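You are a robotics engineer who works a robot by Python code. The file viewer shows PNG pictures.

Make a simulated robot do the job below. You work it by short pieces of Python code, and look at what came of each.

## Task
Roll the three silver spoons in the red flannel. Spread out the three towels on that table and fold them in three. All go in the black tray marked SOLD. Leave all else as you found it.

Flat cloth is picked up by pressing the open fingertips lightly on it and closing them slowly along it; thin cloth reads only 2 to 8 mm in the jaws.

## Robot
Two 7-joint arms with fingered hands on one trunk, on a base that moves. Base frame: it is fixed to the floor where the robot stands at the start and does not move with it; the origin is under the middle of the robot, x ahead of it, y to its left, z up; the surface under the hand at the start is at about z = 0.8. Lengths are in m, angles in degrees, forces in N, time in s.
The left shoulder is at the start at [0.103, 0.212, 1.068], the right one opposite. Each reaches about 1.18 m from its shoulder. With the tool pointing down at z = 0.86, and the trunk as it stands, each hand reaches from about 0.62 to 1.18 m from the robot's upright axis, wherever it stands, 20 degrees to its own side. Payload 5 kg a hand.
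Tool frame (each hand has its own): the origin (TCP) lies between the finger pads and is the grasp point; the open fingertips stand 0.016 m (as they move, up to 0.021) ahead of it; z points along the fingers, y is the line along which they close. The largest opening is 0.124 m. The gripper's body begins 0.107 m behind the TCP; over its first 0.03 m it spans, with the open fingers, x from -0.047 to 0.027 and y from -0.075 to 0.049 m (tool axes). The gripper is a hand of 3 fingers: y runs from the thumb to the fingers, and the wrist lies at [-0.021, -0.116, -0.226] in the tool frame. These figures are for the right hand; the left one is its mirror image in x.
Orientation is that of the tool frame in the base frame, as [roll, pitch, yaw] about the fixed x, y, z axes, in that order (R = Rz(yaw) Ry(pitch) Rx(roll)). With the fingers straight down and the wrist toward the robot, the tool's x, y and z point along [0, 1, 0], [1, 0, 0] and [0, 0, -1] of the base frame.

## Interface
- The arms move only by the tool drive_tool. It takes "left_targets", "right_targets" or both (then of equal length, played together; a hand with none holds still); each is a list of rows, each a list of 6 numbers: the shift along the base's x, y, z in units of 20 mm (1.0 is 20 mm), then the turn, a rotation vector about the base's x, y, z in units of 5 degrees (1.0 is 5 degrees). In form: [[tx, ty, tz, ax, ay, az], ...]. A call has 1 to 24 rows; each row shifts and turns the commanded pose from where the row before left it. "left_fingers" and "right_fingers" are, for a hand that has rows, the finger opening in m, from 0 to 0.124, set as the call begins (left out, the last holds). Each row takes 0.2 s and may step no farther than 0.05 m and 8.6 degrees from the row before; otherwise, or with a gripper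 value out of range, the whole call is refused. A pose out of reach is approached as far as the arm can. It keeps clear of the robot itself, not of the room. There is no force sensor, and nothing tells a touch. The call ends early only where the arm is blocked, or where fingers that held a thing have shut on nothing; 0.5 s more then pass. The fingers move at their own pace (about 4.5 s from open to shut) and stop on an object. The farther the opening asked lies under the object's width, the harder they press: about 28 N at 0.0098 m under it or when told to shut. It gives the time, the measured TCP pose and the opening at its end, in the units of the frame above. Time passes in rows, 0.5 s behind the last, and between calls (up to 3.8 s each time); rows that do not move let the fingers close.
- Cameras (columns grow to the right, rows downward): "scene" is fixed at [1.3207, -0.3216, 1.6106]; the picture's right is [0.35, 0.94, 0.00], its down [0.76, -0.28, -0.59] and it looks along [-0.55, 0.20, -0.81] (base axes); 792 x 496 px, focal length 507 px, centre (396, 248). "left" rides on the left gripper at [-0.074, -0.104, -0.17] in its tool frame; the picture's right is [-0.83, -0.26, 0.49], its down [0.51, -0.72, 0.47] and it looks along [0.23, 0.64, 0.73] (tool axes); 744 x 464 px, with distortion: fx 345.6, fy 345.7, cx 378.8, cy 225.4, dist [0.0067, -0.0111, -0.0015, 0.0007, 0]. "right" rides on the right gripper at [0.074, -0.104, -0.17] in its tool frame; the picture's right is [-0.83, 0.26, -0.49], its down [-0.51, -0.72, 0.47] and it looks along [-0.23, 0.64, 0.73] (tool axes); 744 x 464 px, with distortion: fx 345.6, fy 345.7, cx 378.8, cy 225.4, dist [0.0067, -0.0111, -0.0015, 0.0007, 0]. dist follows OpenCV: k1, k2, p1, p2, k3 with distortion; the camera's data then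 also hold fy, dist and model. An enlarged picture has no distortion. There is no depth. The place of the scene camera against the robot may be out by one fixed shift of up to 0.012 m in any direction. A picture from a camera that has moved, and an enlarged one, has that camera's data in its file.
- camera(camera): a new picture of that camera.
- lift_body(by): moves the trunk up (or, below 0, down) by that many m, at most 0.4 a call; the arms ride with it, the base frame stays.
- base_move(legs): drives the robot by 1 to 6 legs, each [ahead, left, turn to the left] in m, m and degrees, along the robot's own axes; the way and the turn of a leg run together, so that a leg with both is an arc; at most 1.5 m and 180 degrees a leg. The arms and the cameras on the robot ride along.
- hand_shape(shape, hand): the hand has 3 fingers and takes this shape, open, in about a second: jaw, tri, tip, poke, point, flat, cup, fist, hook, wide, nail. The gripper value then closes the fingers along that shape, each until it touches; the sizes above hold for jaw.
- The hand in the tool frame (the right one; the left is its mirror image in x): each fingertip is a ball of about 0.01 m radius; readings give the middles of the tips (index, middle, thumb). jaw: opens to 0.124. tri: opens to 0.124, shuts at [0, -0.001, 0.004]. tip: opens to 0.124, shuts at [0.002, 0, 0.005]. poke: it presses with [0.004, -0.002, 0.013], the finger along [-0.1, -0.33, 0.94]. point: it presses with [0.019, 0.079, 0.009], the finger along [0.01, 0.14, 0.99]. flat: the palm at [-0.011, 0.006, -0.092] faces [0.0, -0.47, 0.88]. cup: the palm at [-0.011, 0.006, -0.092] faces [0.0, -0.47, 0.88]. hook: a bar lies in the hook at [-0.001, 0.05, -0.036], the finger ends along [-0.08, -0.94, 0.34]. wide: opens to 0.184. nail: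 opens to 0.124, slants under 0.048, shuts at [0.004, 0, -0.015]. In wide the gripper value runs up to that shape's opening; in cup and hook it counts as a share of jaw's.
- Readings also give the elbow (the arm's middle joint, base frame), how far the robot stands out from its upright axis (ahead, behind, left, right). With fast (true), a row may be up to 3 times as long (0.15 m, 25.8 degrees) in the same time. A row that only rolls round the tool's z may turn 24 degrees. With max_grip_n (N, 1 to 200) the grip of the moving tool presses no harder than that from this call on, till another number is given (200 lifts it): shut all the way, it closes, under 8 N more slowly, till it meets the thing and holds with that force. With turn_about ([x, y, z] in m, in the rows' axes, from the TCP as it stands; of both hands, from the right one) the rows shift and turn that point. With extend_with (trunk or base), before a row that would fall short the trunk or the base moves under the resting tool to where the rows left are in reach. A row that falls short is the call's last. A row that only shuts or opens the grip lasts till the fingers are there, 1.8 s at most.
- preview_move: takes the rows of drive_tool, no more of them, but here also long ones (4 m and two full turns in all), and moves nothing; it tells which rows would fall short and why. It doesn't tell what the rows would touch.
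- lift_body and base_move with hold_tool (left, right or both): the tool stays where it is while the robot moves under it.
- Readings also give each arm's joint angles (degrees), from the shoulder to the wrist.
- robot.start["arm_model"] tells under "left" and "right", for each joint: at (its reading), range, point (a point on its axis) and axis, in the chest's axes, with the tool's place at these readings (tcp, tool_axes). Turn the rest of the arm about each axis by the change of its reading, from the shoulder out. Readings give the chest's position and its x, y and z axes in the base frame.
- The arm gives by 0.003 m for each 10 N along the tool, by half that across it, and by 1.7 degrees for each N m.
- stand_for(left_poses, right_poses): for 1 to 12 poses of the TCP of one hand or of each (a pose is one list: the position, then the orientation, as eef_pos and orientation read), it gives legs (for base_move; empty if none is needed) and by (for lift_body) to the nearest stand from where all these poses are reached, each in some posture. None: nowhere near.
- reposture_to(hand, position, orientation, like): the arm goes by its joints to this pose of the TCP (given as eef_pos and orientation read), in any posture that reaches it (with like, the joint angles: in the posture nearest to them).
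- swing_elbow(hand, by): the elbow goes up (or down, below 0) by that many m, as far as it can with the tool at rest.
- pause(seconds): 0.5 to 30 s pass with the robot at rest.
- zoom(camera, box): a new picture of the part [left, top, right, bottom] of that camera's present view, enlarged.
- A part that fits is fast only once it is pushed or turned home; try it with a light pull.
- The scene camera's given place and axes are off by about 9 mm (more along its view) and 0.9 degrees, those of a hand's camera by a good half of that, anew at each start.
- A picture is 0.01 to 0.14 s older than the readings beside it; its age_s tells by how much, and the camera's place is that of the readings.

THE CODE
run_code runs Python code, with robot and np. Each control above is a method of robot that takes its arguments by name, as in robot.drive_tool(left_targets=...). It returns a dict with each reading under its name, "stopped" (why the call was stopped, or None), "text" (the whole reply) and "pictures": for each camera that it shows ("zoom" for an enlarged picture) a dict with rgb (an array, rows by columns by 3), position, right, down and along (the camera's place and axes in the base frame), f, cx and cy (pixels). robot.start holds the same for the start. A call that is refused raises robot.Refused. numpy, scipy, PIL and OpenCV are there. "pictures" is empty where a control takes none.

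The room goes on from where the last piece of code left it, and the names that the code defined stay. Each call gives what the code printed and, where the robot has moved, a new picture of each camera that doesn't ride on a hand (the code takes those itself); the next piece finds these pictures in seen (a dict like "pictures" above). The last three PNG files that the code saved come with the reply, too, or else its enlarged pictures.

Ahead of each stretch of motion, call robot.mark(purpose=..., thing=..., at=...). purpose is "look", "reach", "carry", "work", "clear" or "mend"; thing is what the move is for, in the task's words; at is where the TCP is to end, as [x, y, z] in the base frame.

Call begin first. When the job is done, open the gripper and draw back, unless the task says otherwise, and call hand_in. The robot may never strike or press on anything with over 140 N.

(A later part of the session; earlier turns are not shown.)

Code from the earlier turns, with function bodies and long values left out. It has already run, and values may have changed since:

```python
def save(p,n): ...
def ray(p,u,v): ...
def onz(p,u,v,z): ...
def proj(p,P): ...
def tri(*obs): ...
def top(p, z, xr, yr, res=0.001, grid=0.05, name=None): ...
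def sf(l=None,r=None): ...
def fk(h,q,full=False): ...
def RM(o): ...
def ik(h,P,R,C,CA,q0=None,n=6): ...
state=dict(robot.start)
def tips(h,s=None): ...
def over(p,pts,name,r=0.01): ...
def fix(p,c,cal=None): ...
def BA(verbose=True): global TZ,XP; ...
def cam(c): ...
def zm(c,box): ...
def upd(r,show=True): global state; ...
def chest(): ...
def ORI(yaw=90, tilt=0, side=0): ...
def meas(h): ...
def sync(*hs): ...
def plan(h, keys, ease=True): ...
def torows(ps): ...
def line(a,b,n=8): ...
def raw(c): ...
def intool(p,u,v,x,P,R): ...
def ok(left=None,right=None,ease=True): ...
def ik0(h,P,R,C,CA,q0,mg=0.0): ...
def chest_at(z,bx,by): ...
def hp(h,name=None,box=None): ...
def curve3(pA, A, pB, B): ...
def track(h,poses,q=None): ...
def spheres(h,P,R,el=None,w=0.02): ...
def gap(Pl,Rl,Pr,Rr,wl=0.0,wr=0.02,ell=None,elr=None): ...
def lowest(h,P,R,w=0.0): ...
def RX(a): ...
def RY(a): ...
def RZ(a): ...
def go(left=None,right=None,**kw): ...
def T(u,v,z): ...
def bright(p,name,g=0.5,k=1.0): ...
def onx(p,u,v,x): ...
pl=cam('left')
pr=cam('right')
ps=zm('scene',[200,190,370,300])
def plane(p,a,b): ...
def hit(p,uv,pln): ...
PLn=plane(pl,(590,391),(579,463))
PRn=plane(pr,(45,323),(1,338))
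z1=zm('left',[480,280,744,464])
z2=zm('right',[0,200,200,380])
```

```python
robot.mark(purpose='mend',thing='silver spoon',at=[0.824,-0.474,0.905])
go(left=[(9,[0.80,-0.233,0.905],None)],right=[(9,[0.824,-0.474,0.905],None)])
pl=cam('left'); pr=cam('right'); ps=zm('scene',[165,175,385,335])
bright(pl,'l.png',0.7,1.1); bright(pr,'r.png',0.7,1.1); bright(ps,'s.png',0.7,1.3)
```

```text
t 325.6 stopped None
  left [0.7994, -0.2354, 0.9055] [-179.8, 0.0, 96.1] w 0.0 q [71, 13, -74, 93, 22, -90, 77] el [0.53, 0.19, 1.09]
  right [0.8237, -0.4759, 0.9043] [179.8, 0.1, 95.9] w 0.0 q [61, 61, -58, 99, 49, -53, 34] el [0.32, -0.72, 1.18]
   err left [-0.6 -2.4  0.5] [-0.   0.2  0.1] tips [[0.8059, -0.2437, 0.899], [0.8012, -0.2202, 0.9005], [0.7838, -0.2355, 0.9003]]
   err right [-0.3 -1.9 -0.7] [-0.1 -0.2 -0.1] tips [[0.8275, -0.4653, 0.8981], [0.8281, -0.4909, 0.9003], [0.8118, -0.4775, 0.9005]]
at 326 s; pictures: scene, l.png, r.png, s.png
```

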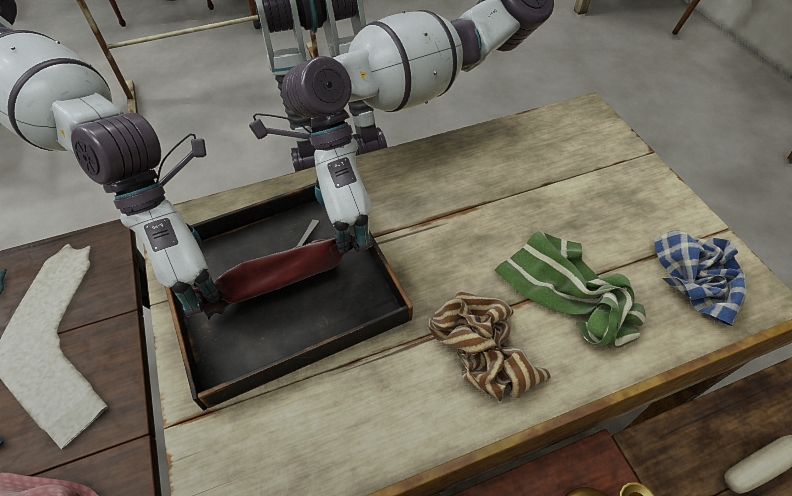

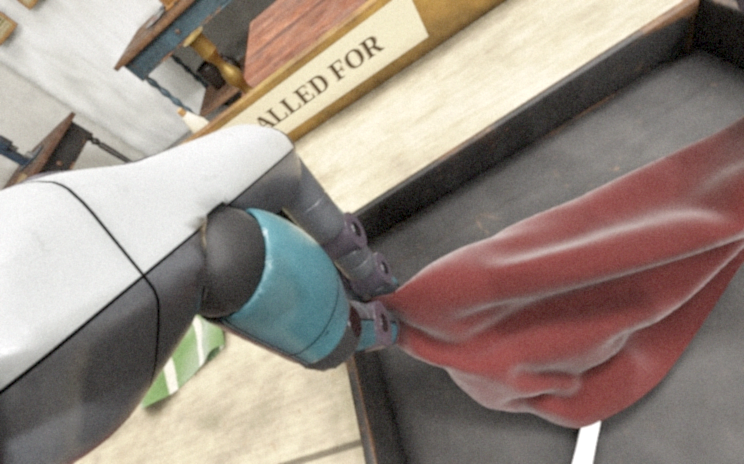

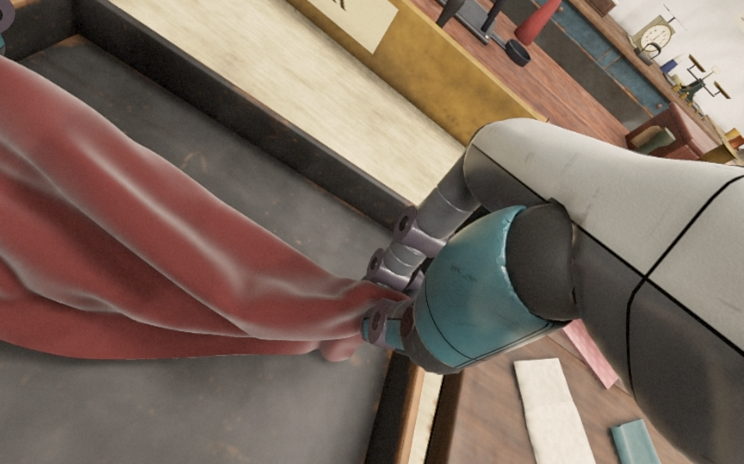

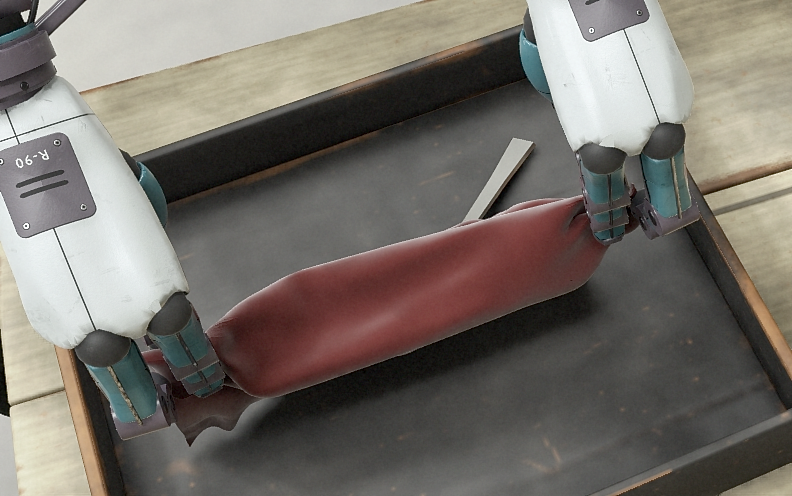

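```python
print([np.round(onz(ps,*uv,z),3) for uv in [(523,143),(472,220)] for z in (0.815,0.825)])
print([np.round(onz(pl,*uv,z),3) for uv in [(592,425),(586,463)] for z in (0.815,0.825)])
z1=zm('left',[440,260,744,464]); bright(z1,'l.png',0.7,1.1)
z2=zm('right',[0,180,420,400]); bright(z2,'r.png',0.7,1.1)
```

```text
[array([ 0.66 , -0.263,  0.815]), array([ 0.669, -0.264,  0.825]), array([ 0.709, -0.308,  0.815]), array([ 0.717, -0.309,  0.825])]
[array([ 0.722, -0.315,  0.815]), array([ 0.722, -0.316,  0.825]), array([ 0.706, -0.304,  0.815]), array([ 0.706, -0.304,  0.825])]
at 326 s; pictures: l.png, r.png
```

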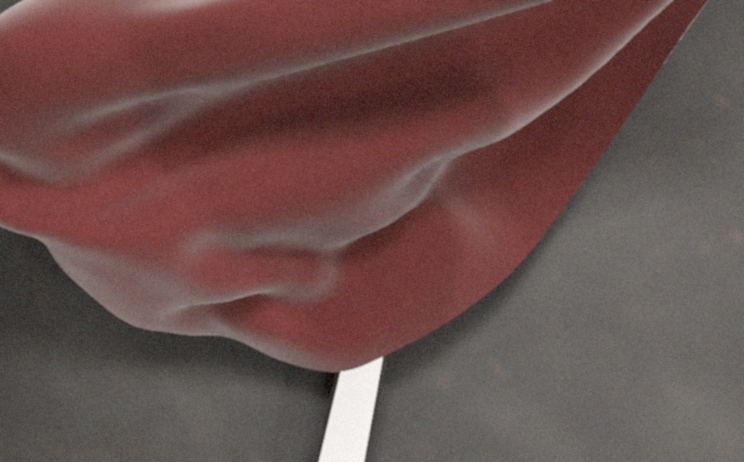

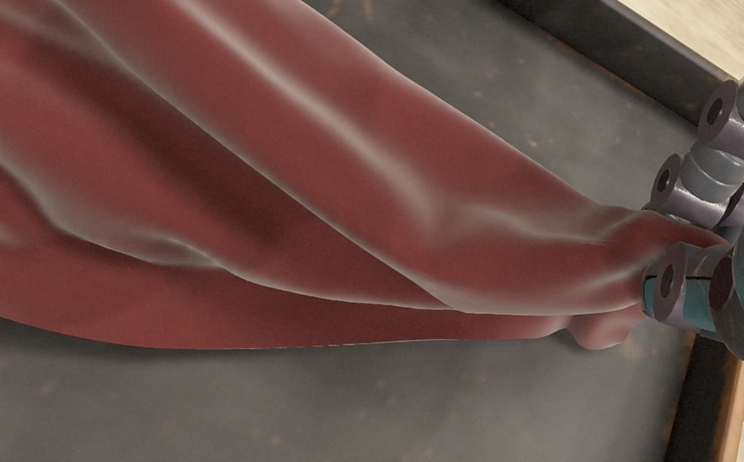

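```python
robot.mark(purpose='mend',thing='red flannel',at=[0.83,-0.44,0.965])
go(left=[(12,[0.812,-0.205,0.965],None)],right=[(12,[0.836,-0.446,0.965],None)])
pl=cam('left'); pr=cam('right'); ps=zm('scene',[165,165,405,335])
bright(pl,'l.png',0.7,1.1); bright(pr,'r.png',0.7,1.1); bright(ps,'s.png',0.7,1.3)
```

```text
t 328.8 stopped None
  left [0.8121, -0.2076, 0.9654] [-179.9, 0.0, 96.1] w 0.0 q [75, 16, -71, 97, 26, -93, 74] el [0.54, 0.21, 1.12]
  right [0.8354, -0.4471, 0.9645] [179.8, 0.0, 95.9] w 0.0 q [65, 60, -56, 101, 51, -60, 35] el [0.34, -0.71, 1.19]
   err left [ 0.1 -2.6  0.4] [-0.   0.1  0.1] tips [[0.8186, -0.2159, 0.9589], [0.8139, -0.1924, 0.9604], [0.7965, -0.2077, 0.9601]]
   err right [-0.6 -1.1 -0.5] [ 0.  -0.2 -0.1] tips [[0.8392, -0.4364, 0.9583], [0.8398, -0.4621, 0.9605], [0.8235, -0.4487, 0.9607]]
at 329 s; pictures: scene, l.png, r.png, s.png
```

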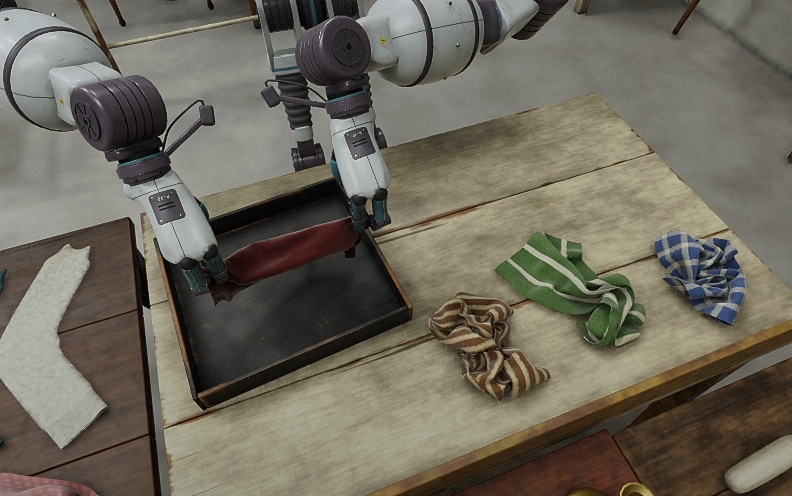

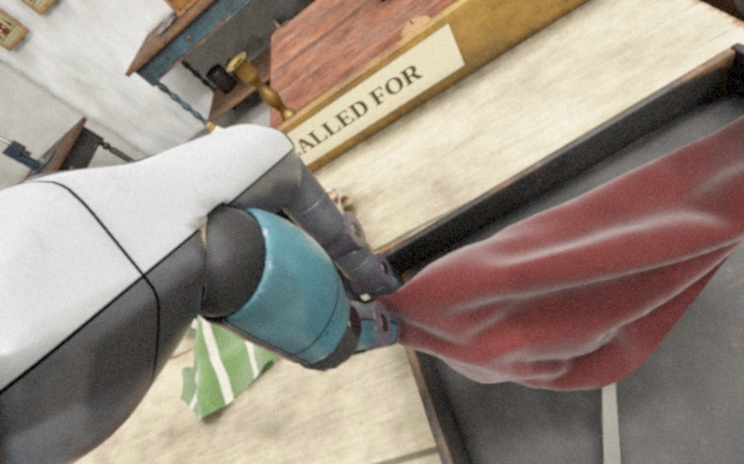

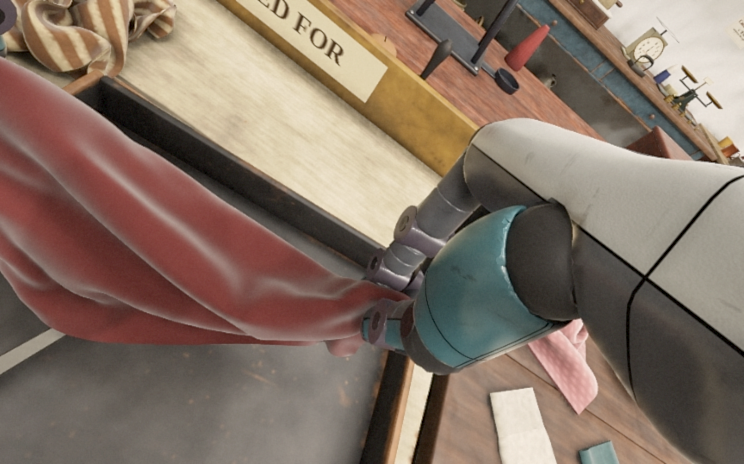

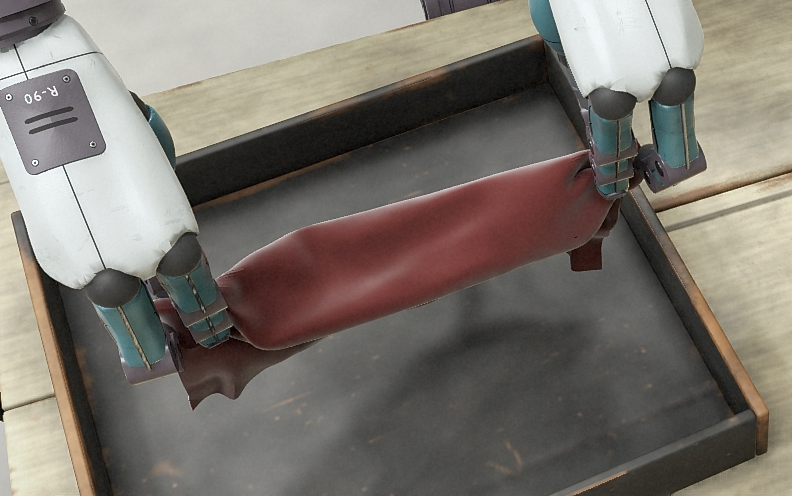

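```python
robot.mark(purpose='mend',thing='silver spoon',at=[0.70,-0.48,0.86])
go(left=[(8,[0.735,-0.232,0.93],None),(16,[0.668,-0.245,0.885],None)],right=[(8,[0.759,-0.473,0.93],None),(16,[0.692,-0.486,0.885],None)])
pl=cam('left'); pr=cam('right'); ps=zm('scene',[165,165,385,315])
bright(pl,'l.png',0.7,1.1); bright(pr,'r.png',0.7,1.1); bright(ps,'s.png',0.7,1.3)
```

```text
t 332.8 stopped None
  left [0.668, -0.247, 0.8851] [-179.9, -0.1, 96.2] w 0.0 q [66, 15, -79, 108, 16, -100, 86] el [0.5, 0.2, 1.05]
  right [0.6913, -0.4874, 0.8847] [-179.8, -0.1, 95.9] w 0.0 q [50, 75, -58, 116, 42, -47, 47] el [0.23, -0.76, 1.23]
   err left [ 0.  -2.   0.1] [0.1 0.1 0.2] tips [[0.6745, -0.2552, 0.8786], [0.6698, -0.2318, 0.8801], [0.6524, -0.2471, 0.8798]]
   err right [-0.7 -1.4 -0.3] [ 0.1  0.2 -0.1] tips [[0.6951, -0.4767, 0.8785], [0.6957, -0.5024, 0.8807], [0.6794, -0.489, 0.8809]]
at 333 s; pictures: scene, l.png, r.png, s.png
```

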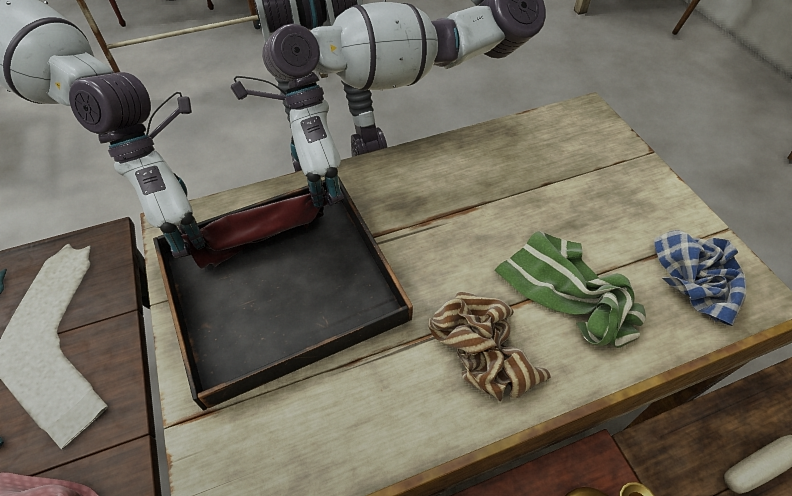

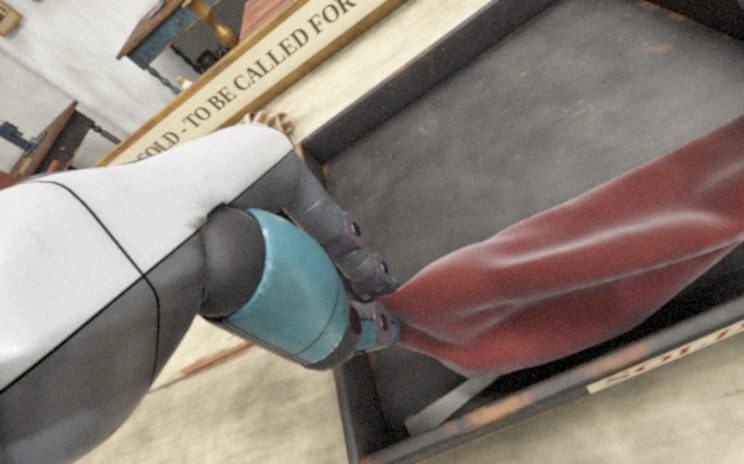

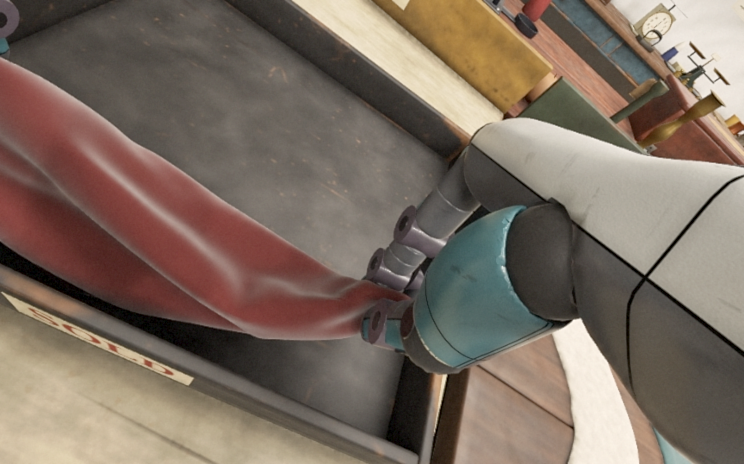

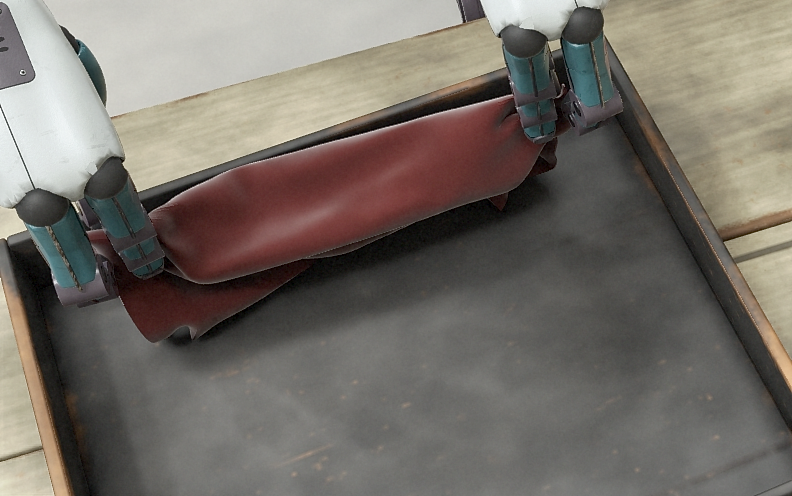

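```python
robot.mark(purpose='mend',thing='red flannel',at=[0.80,-0.475,0.833])
go(left=[(8,[0.745,-0.238,0.862],None),(13,[0.778,-0.238,0.832],None)],right=[(8,[0.769,-0.478,0.864],None),(13,[0.802,-0.474,0.835],None)],show=False)
go(left=[(9,None,None),(14,[0.778,-0.232,0.895],None)],right=[(9,None,None),(14,[0.80,-0.476,0.895],None)],lf=0.045,rf=0.045)
pl=cam('left'); pr=cam('right'); ps=zm('scene',[165,185,395,335])
bright(pl,'l.png',0.7,1.1); bright(pr,'r.png',0.7,1.1); bright(ps,'s.png',0.7,1.3)
```

```text
t 340.0 stopped None
  left [0.7776, -0.234, 0.8954] [-179.8, 0.0, 96.1] w 0.0444 q [70, 14, -75, 96, 21, -91, 79] el [0.52, 0.19, 1.08]
  right [0.7997, -0.4774, 0.8949] [179.9, 0.1, 95.9] w 0.0442 q [58, 63, -58, 102, 48, -52, 36] el [0.3, -0.73, 1.18]
   err left [-0.4 -2.   0.4] [-0.   0.2  0.1] tips [[0.8103, -0.2388, 0.8906], [0.8082, -0.2148, 0.89], [0.7436, -0.2373, 0.8923]]
   err right [-0.3 -1.4 -0.1] [-0.1 -0.1 -0.1] tips [[0.8316, -0.4655, 0.8904], [0.8331, -0.4906, 0.8905], [0.7659, -0.4813, 0.8915]]
at 340 s; pictures: scene, l.png, r.png, s.png
```

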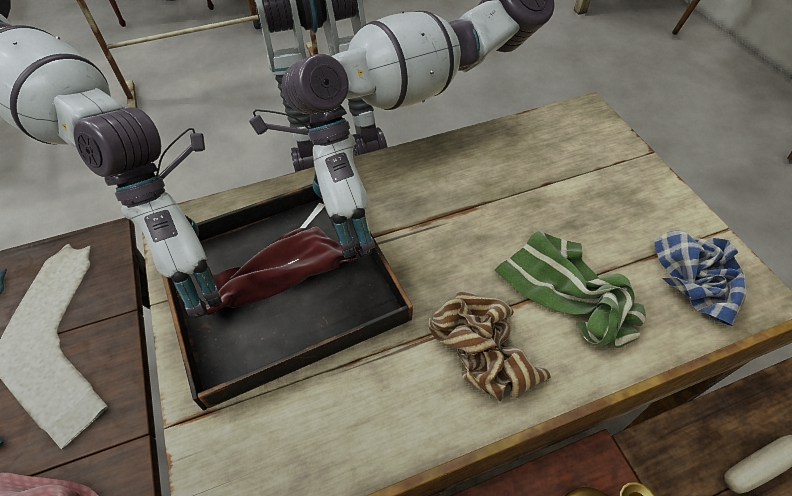

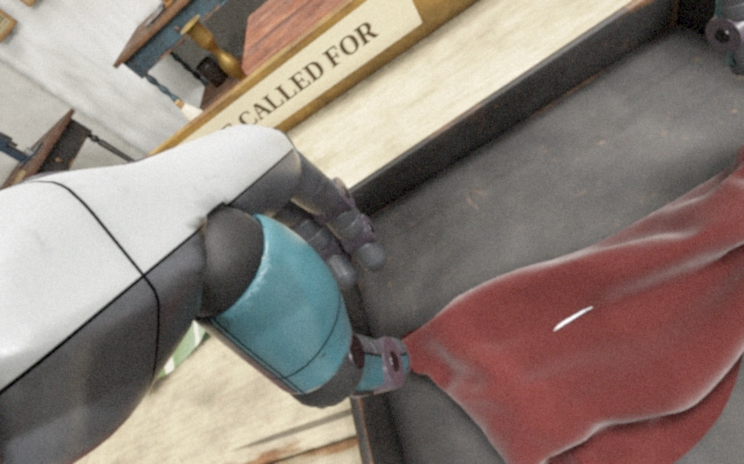

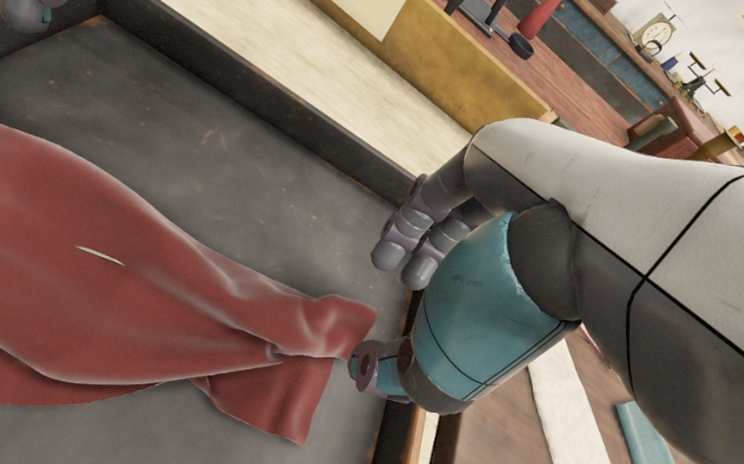

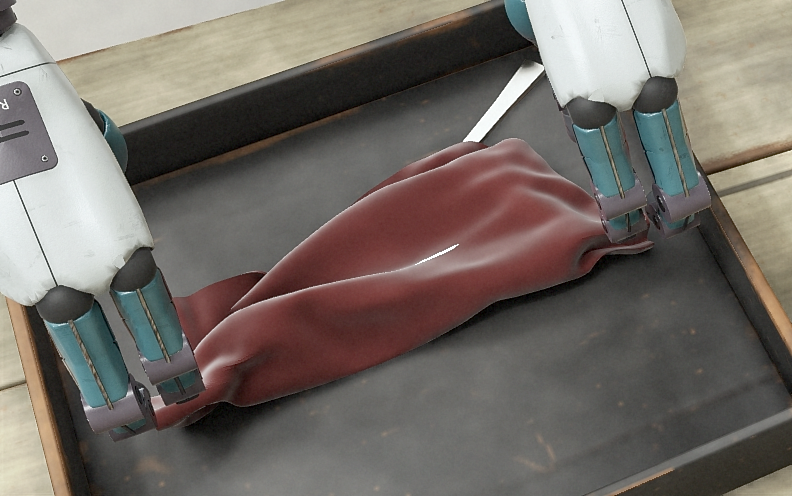

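```python
print(meas('left')[0],meas('right')[0],state['time_s'])
pl=cam('left'); pr=cam('right'); ps=zm('scene',[165,185,395,335])
top(ps,0.818,(0.59,0.86),(-0.55,-0.18),res=0.0005,grid=0.02,name='t1.png')
top(pr,0.818,(0.59,0.86),(-0.55,-0.18),res=0.0005,grid=0.02,name='t2.png')
z=zm('right',[0,250,400,464]); bright(z,'r.png',0.7,1.1)
```

```text
[ 0.7776 -0.234   0.8954] [ 0.7997 -0.4774  0.8949] 340.0
at 340 s; pictures: t1.png, t2.png, r.png
```

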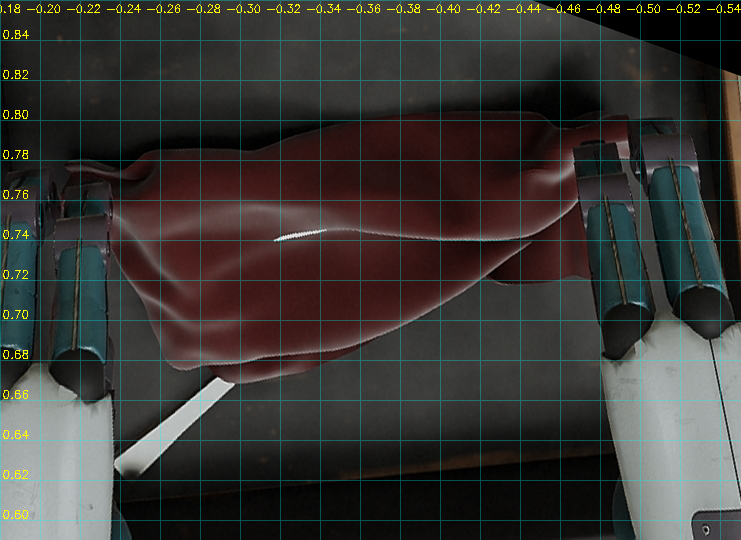

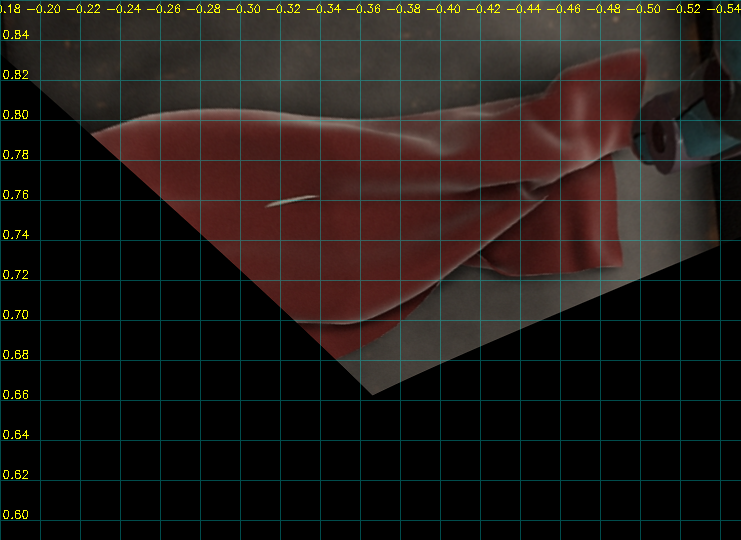

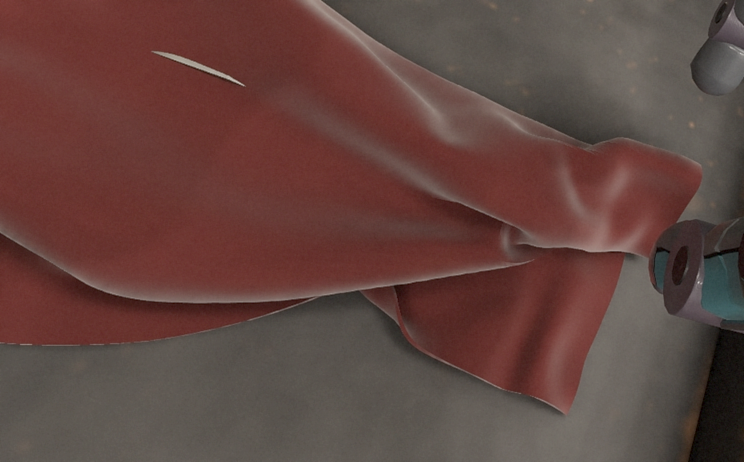

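```python
robot.mark(purpose='mend',thing='red flannel',at=[0.742,-0.456,0.862])
print(gap(np.array([0.74,-0.13,0.93]),ORI(70),np.array([0.76,-0.46,0.885]),ORI(50),0.045,0.04))
go(left=[(5,[0.745,-0.14,0.93],ORI(70)),(11,[0.70,-0.03,0.95],ORI(25))],right=[(11,[0.742,-0.455,0.862],ORI(22))],rf=0.038)
tr=np.array(tips('right')); ptsR=[[p[0],p[1],0.815] for p in tr]
pr=zm('right',[200,180,500,440]); ps=zm('scene',[165,215,305,315]); pl=cam('left')
over(pr,ptsR,'r.png'); over(ps,ptsR,'s.png'); over(pl,ptsR,'l.png')
```

```text
0.14
t 342.7 stopped None
  left [0.6995, -0.0317, 0.95] [-180.0, -0.1, 24.9] w 0.0444 q [79, 50, -79, 113, 74, -51, -4] el [0.43, 0.45, 1.2]
  right [0.7415, -0.4566, 0.8614] [179.9, -0.4, 22.1] w 0.0376 q [52, 48, -52, 106, 22, -106, 108] el [0.34, -0.65, 1.09]
   err left [-0.5 -1.7  0. ] [ 0.  -0.1 -0.1] tips [[0.7055, -0.0642, 0.9453], [0.7275, -0.0545, 0.9447], [0.6854, -0.0006, 0.9468]]
   err right [-0.5 -1.6 -0.6] [ 0.1 -0.4  0.1] tips [[0.7606, -0.4795, 0.8567], [0.7368, -0.4879, 0.8567], [0.7305, -0.4285, 0.8576]]
at 343 s; pictures: scene, r.png, s.png, l.png
```

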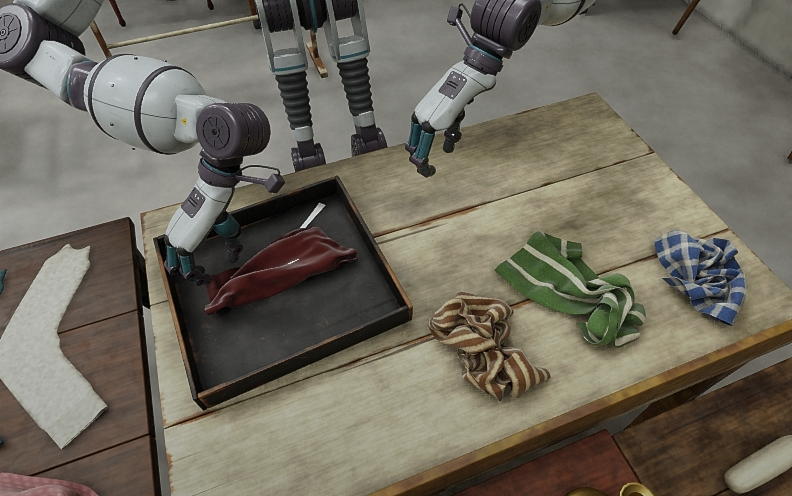

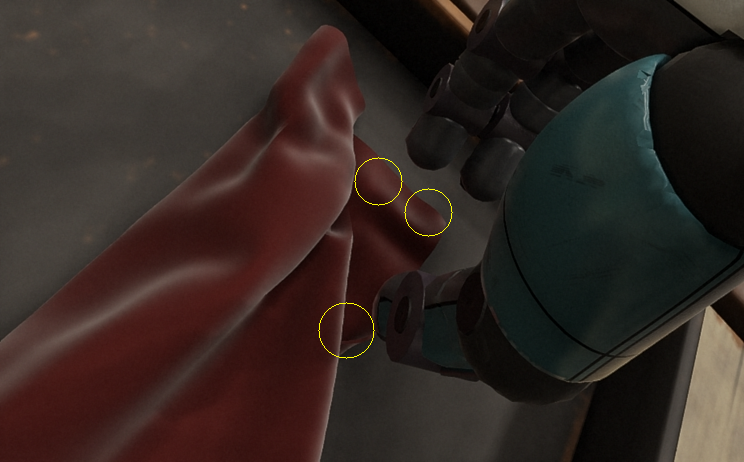

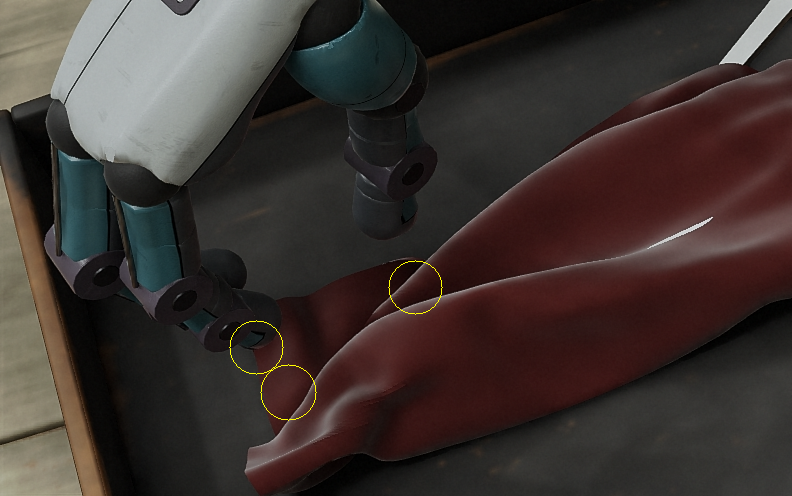

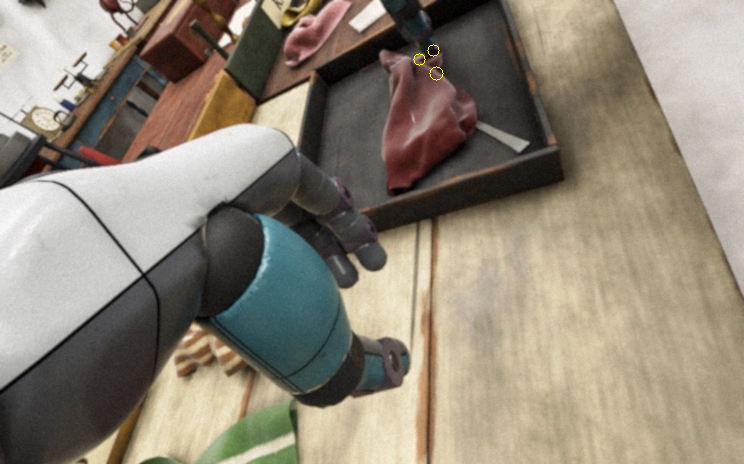

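```python
robot.mark(purpose='mend',thing='red flannel',at=[0.745,-0.45,0.87])
go(right=[(5,[0.7415,-0.4535,0.8278],ORI(22,-1.5))],show=False)
go(right=[(8,[0.7435,-0.459,0.8285],None),(10,None,None),(16,[0.748,-0.452,0.875],ORI(25))],rf=0.0,max_grip_n=15)
pr=cam('right'); ps=zm('scene',[165,175,375,325]); pl=zm('left',[340,0,580,210])
bright(pl,'l.png',0.7,1.1); bright(pr,'r.png',0.7,1.1); bright(ps,'s.png',0.7,1.3)
```

```text
t 350.0 stopped None
  left [0.6993, -0.0322, 0.9505] [-180.0, -0.1, 25.0] w 0.0444 q [79, 50, -79, 113, 74, -51, -4] el [0.43, 0.45, 1.2]
  right [0.7475, -0.4533, 0.8753] [-179.8, -0.2, 24.9] w 0.0 q [53, 49, -53, 107, 23, -105, 105] el [0.35, -0.65, 1.09]
   err right [-0.5 -1.3  0.3] [ 0.3 -0.1 -0.1] tips [[0.7581, -0.4554, 0.8692], [0.7366, -0.4636, 0.8709], [0.7425, -0.4444, 0.8708]]
at 350 s; pictures: scene, l.png, r.png, s.png
```

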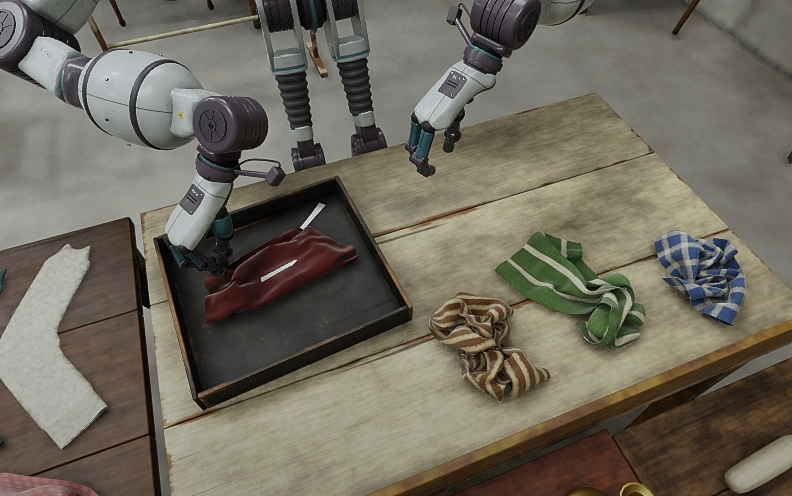

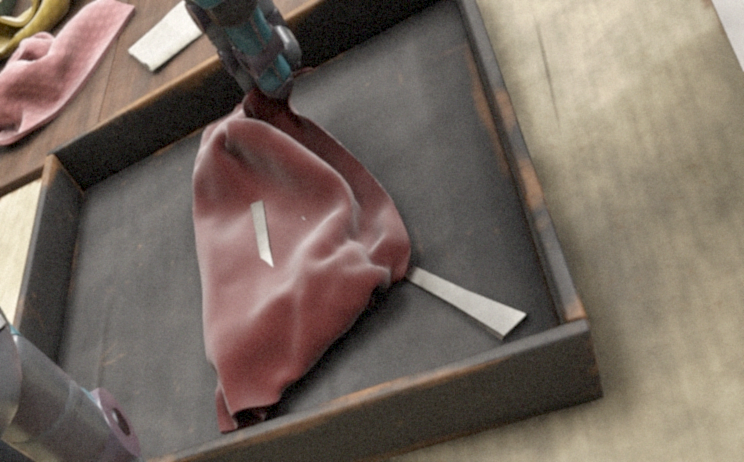

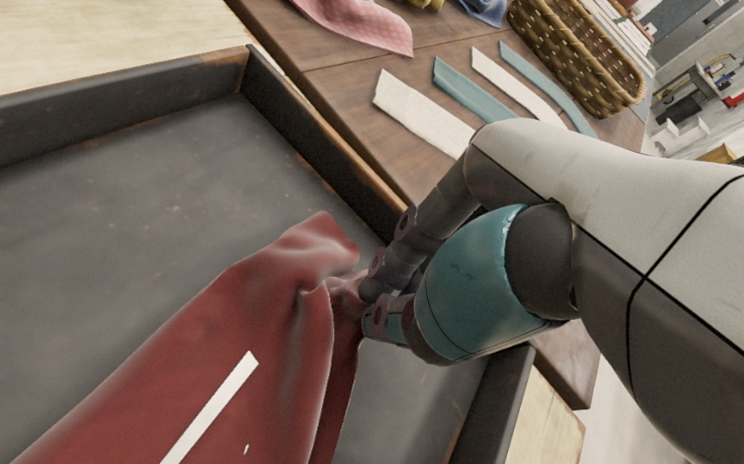

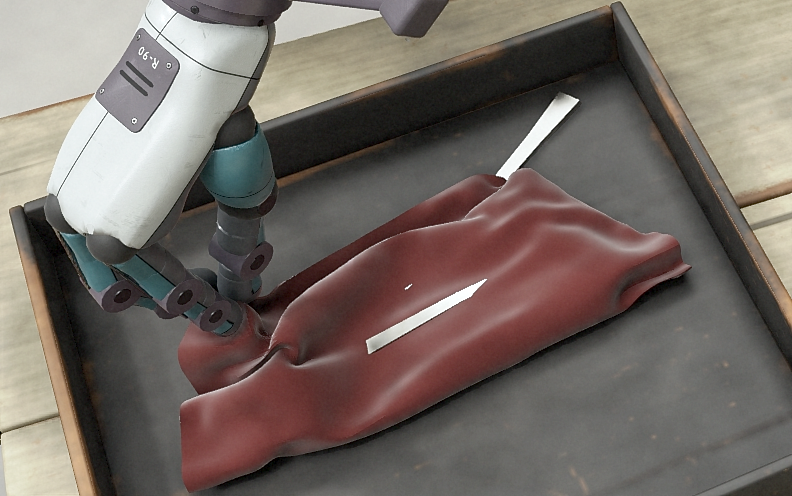

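```python
robot.mark(purpose='mend',thing='red flannel',at=[0.78,-0.42,0.98])
go(right=[(12,[0.775,-0.425,0.985],ORI(55))])
pr=cam('right'); ps=zm('scene',[165,145,395,325]); pl=zm('left',[320,0,600,230])
bright(pl,'l.png',0.7,1.1); bright(pr,'r.png',0.7,1.1); bright(ps,'s.png',0.7,1.3)
```

```text
t 352.7 stopped None
  left [0.6992, -0.0322, 0.9503] [-179.9, -0.1, 25.0] w 0.0444 q [78, 50, -79, 113, 74, -51, -4] el [0.43, 0.45, 1.2]
  right [0.7741, -0.4263, 0.9845] [179.8, 0.0, 54.9] w 0.0 q [61, 55, -52, 114, 31, -94, 80] el [0.35, -0.69, 1.15]
   err right [-0.9 -1.3 -0.5] [-0.1 -0.2 -0.1] tips [[0.7833, -0.4228, 0.9783], [0.7699, -0.4407, 0.9802], [0.7653, -0.4211, 0.98]]
at 353 s; pictures: scene, l.png, r.png, s.png
```

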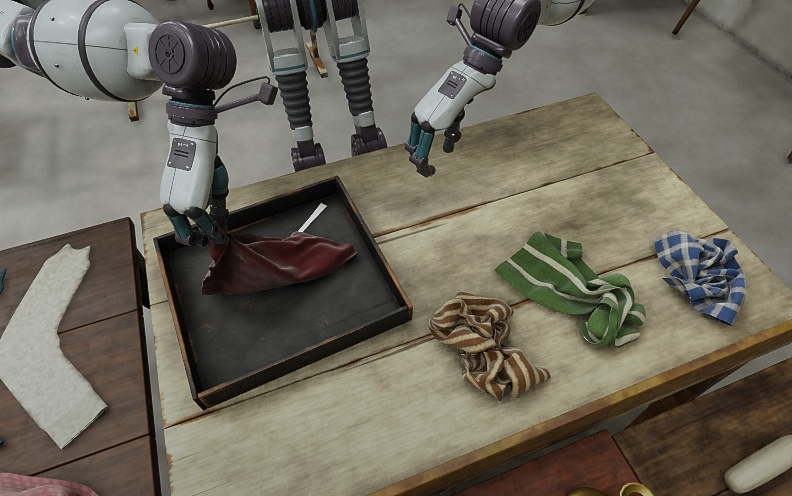

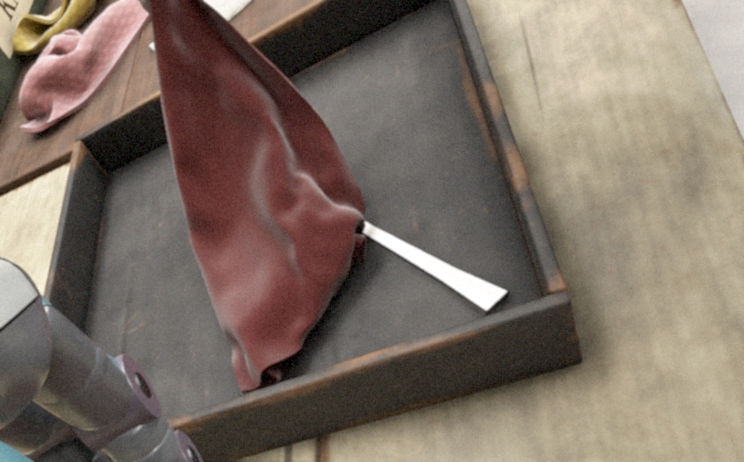

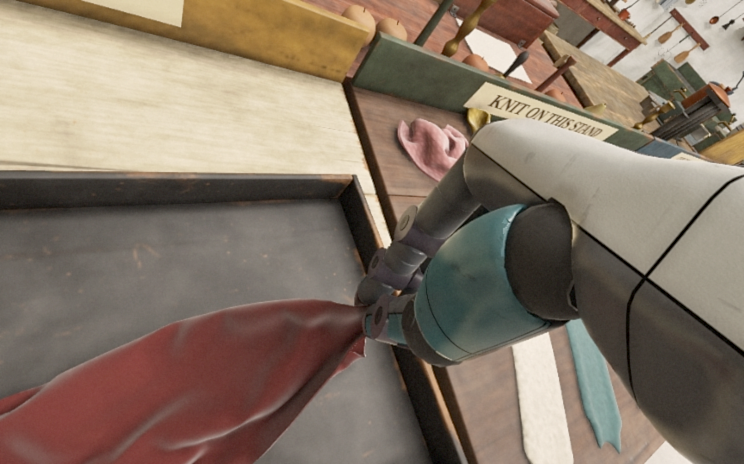

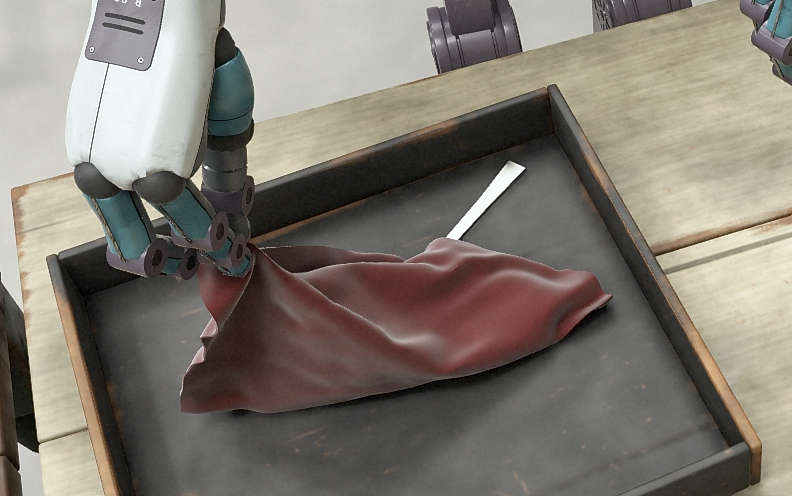

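```python
go(right=[(10,[0.79,-0.39,1.075],ORI(70))])
pr=cam('right'); ps=zm('scene',[135,105,395,325]); pl=zm('left',[300,0,600,240])
bright(pl,'l.png',0.7,1.1); bright(pr,'r.png',0.7,1.1); bright(ps,'s.png',0.7,1.3)
```

```text
t 355.3 stopped None
  left [0.6993, -0.0321, 0.9503] [-179.9, -0.1, 25.0] w 0.0444 q [79, 50, -79, 113, 74, -51, -4] el [0.43, 0.45, 1.2]
  right [0.7892, -0.3913, 1.0747] [179.8, 0.1, 69.9] w 0.0 q [68, 54, -50, 115, 40, -93, 66] el [0.38, -0.68, 1.18]
   err right [-0.8 -1.3 -0.3] [-0.2 -0.2 -0.1] tips [[0.7972, -0.3855, 1.0685], [0.7888, -0.4063, 1.0704], [0.7799, -0.389, 1.0707]]
at 356 s; pictures: scene, l.png, r.png, s.png
```

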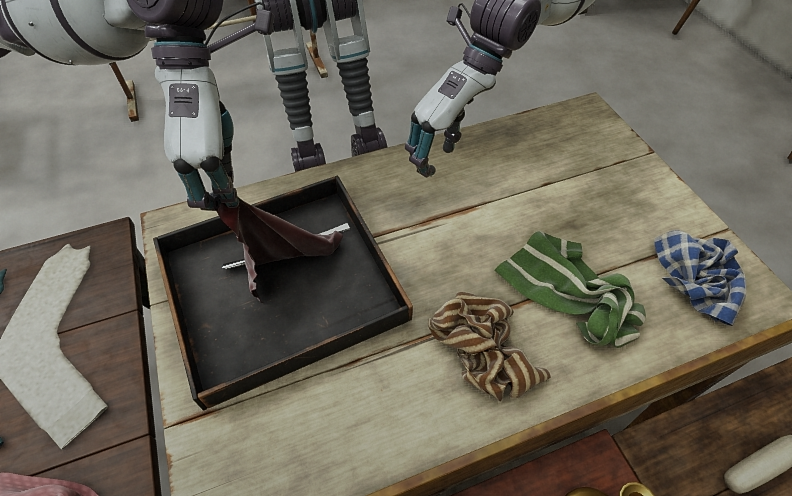

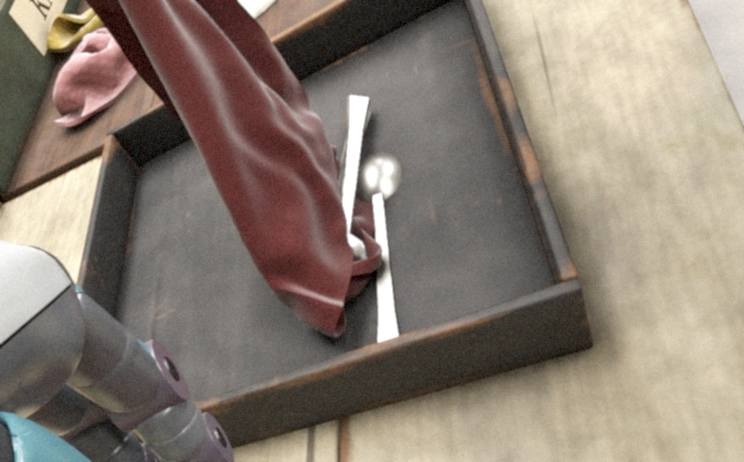

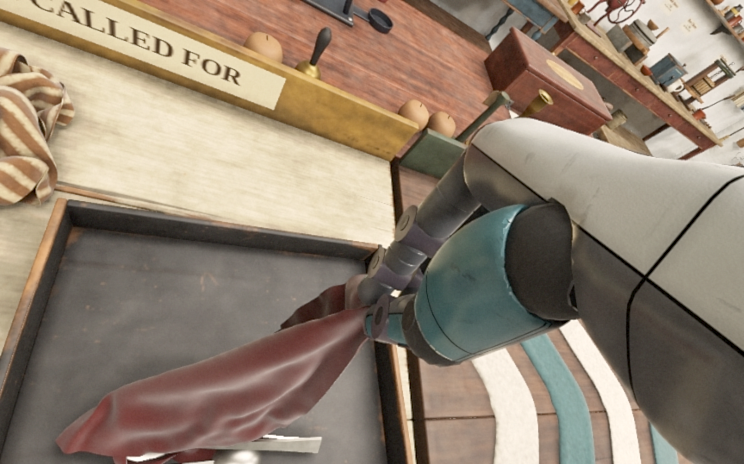

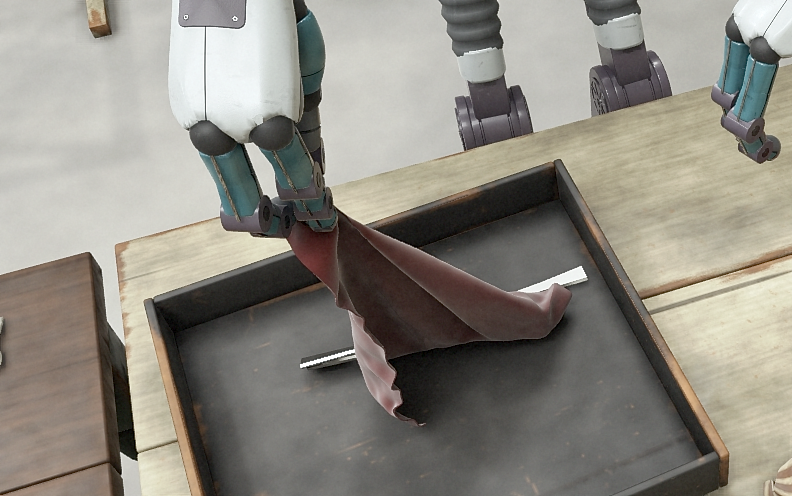

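```python
go(right=[(10,[0.79,-0.27,1.135],ORI(80))],left=[(10,[0.69,0.06,0.96],ORI(15))])
pr=cam('right'); ps=zm('scene',[175,85,435,325]); pl=cam('left')
bright(pl,'l.png',0.7,1.1); bright(pr,'r.png',0.7,1.1); bright(ps,'s.png',0.7,1.3)
```

```text
t 360.3 stopped None
  left [0.6892, 0.0573, 0.9596] [-179.9, 0.0, 15.1] w 0.0444 q [78, 58, -77, 111, 91, -52, -29] el [0.38, 0.5, 1.23]
  right [0.7888, -0.2716, 1.135] [-180.0, 0.0, 79.7] w 0.0 q [76, 43, -52, 116, 42, -100, 63] el [0.46, -0.62, 1.19]
   err left [-0.8 -2.7 -0.4] [0.1 0.  0.1] tips [[0.6896, 0.0243, 0.9548], [0.7129, 0.03, 0.9542], [0.6806, 0.0904, 0.9565]]
   err right [-1.2 -1.6 -0. ] [ 0.   0.  -0.3] tips [[0.7957, -0.2645, 1.1288], [0.791, -0.2864, 1.1307], [0.7793, -0.2718, 1.1309]]
at 360 s; pictures: scene, l.png, r.png, s.png
```

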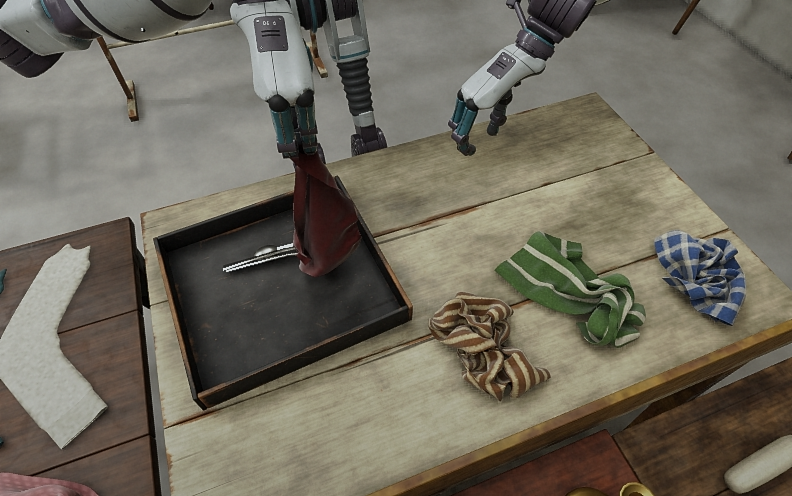

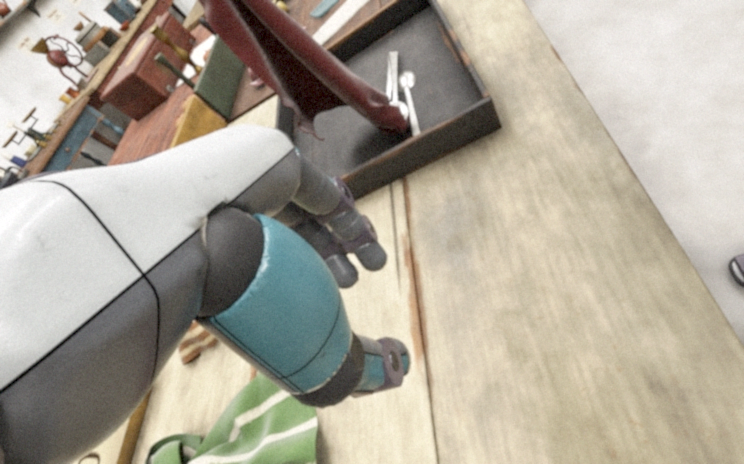

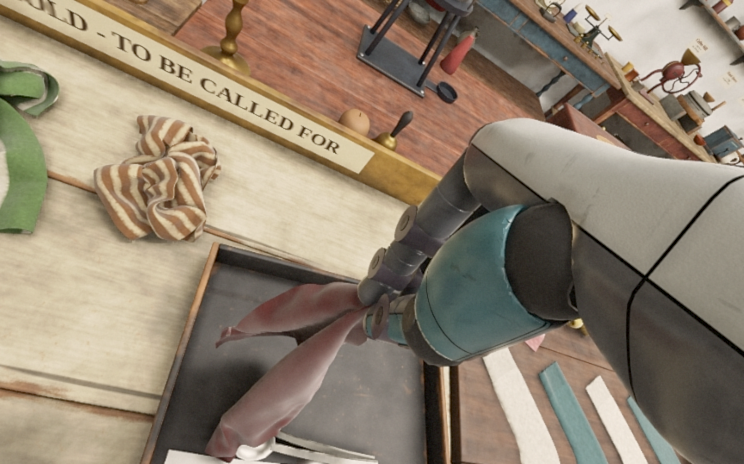

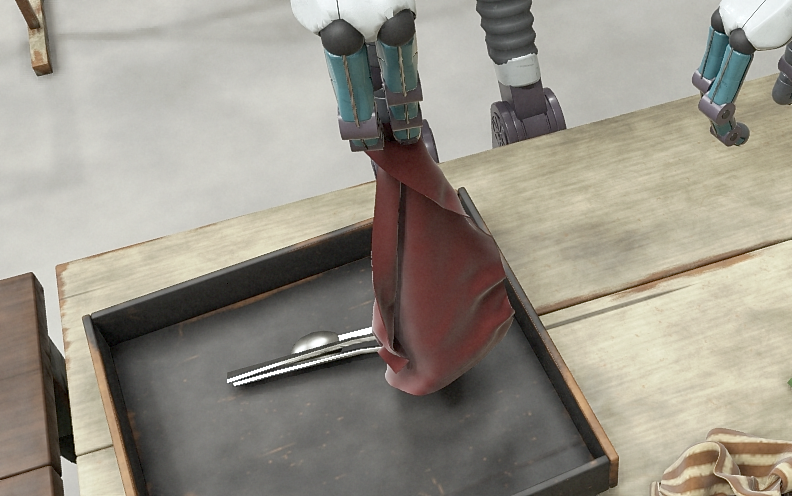

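```python
robot.mark(purpose='mend',thing='red flannel',at=[0.72,-0.06,1.25])
go(right=[(7,[0.775,-0.19,1.21],ORI(100)),(14,[0.72,-0.06,1.25],ORI(135))],left=[(14,[0.68,0.17,0.97],ORI(5))])
pr=cam('right'); ps=cam('scene'); pl=cam('left')
bright(pl,'l.png',0.8,1.0); bright(pr,'r.png',0.8,1.0)
z=zm('scene',[300,20,560,300]); bright(z,'s.png',0.7,1.3)
```

```text
t 363.9 stopped None
  left [0.6792, 0.1676, 0.9703] [179.9, 0.1, 5.1] w 0.0444 q [77, 66, -74, 106, 107, -60, -55] el [0.33, 0.54, 1.25]
  right [0.7193, -0.0615, 1.2501] [179.8, 0.1, 135.0] w 0.0 q [87, 28, -51, 114, 67, -91, 28] el [0.55, -0.51, 1.23]
   err left [-0.8 -2.4  0.3] [-0.1  0.1  0.1] tips [[0.6739, 0.135, 0.9657], [0.6978, 0.1366, 0.965], [0.6765, 0.2017, 0.967]]
   err right [-0.7 -1.5  0.1] [ 0.1 -0.2  0. ] tips [[0.7174, -0.0518, 1.2439], [0.7328, -0.0681, 1.2458], [0.7154, -0.0699, 1.2455]]
at 364 s; pictures: scene, l.png, r.png, s.png
```

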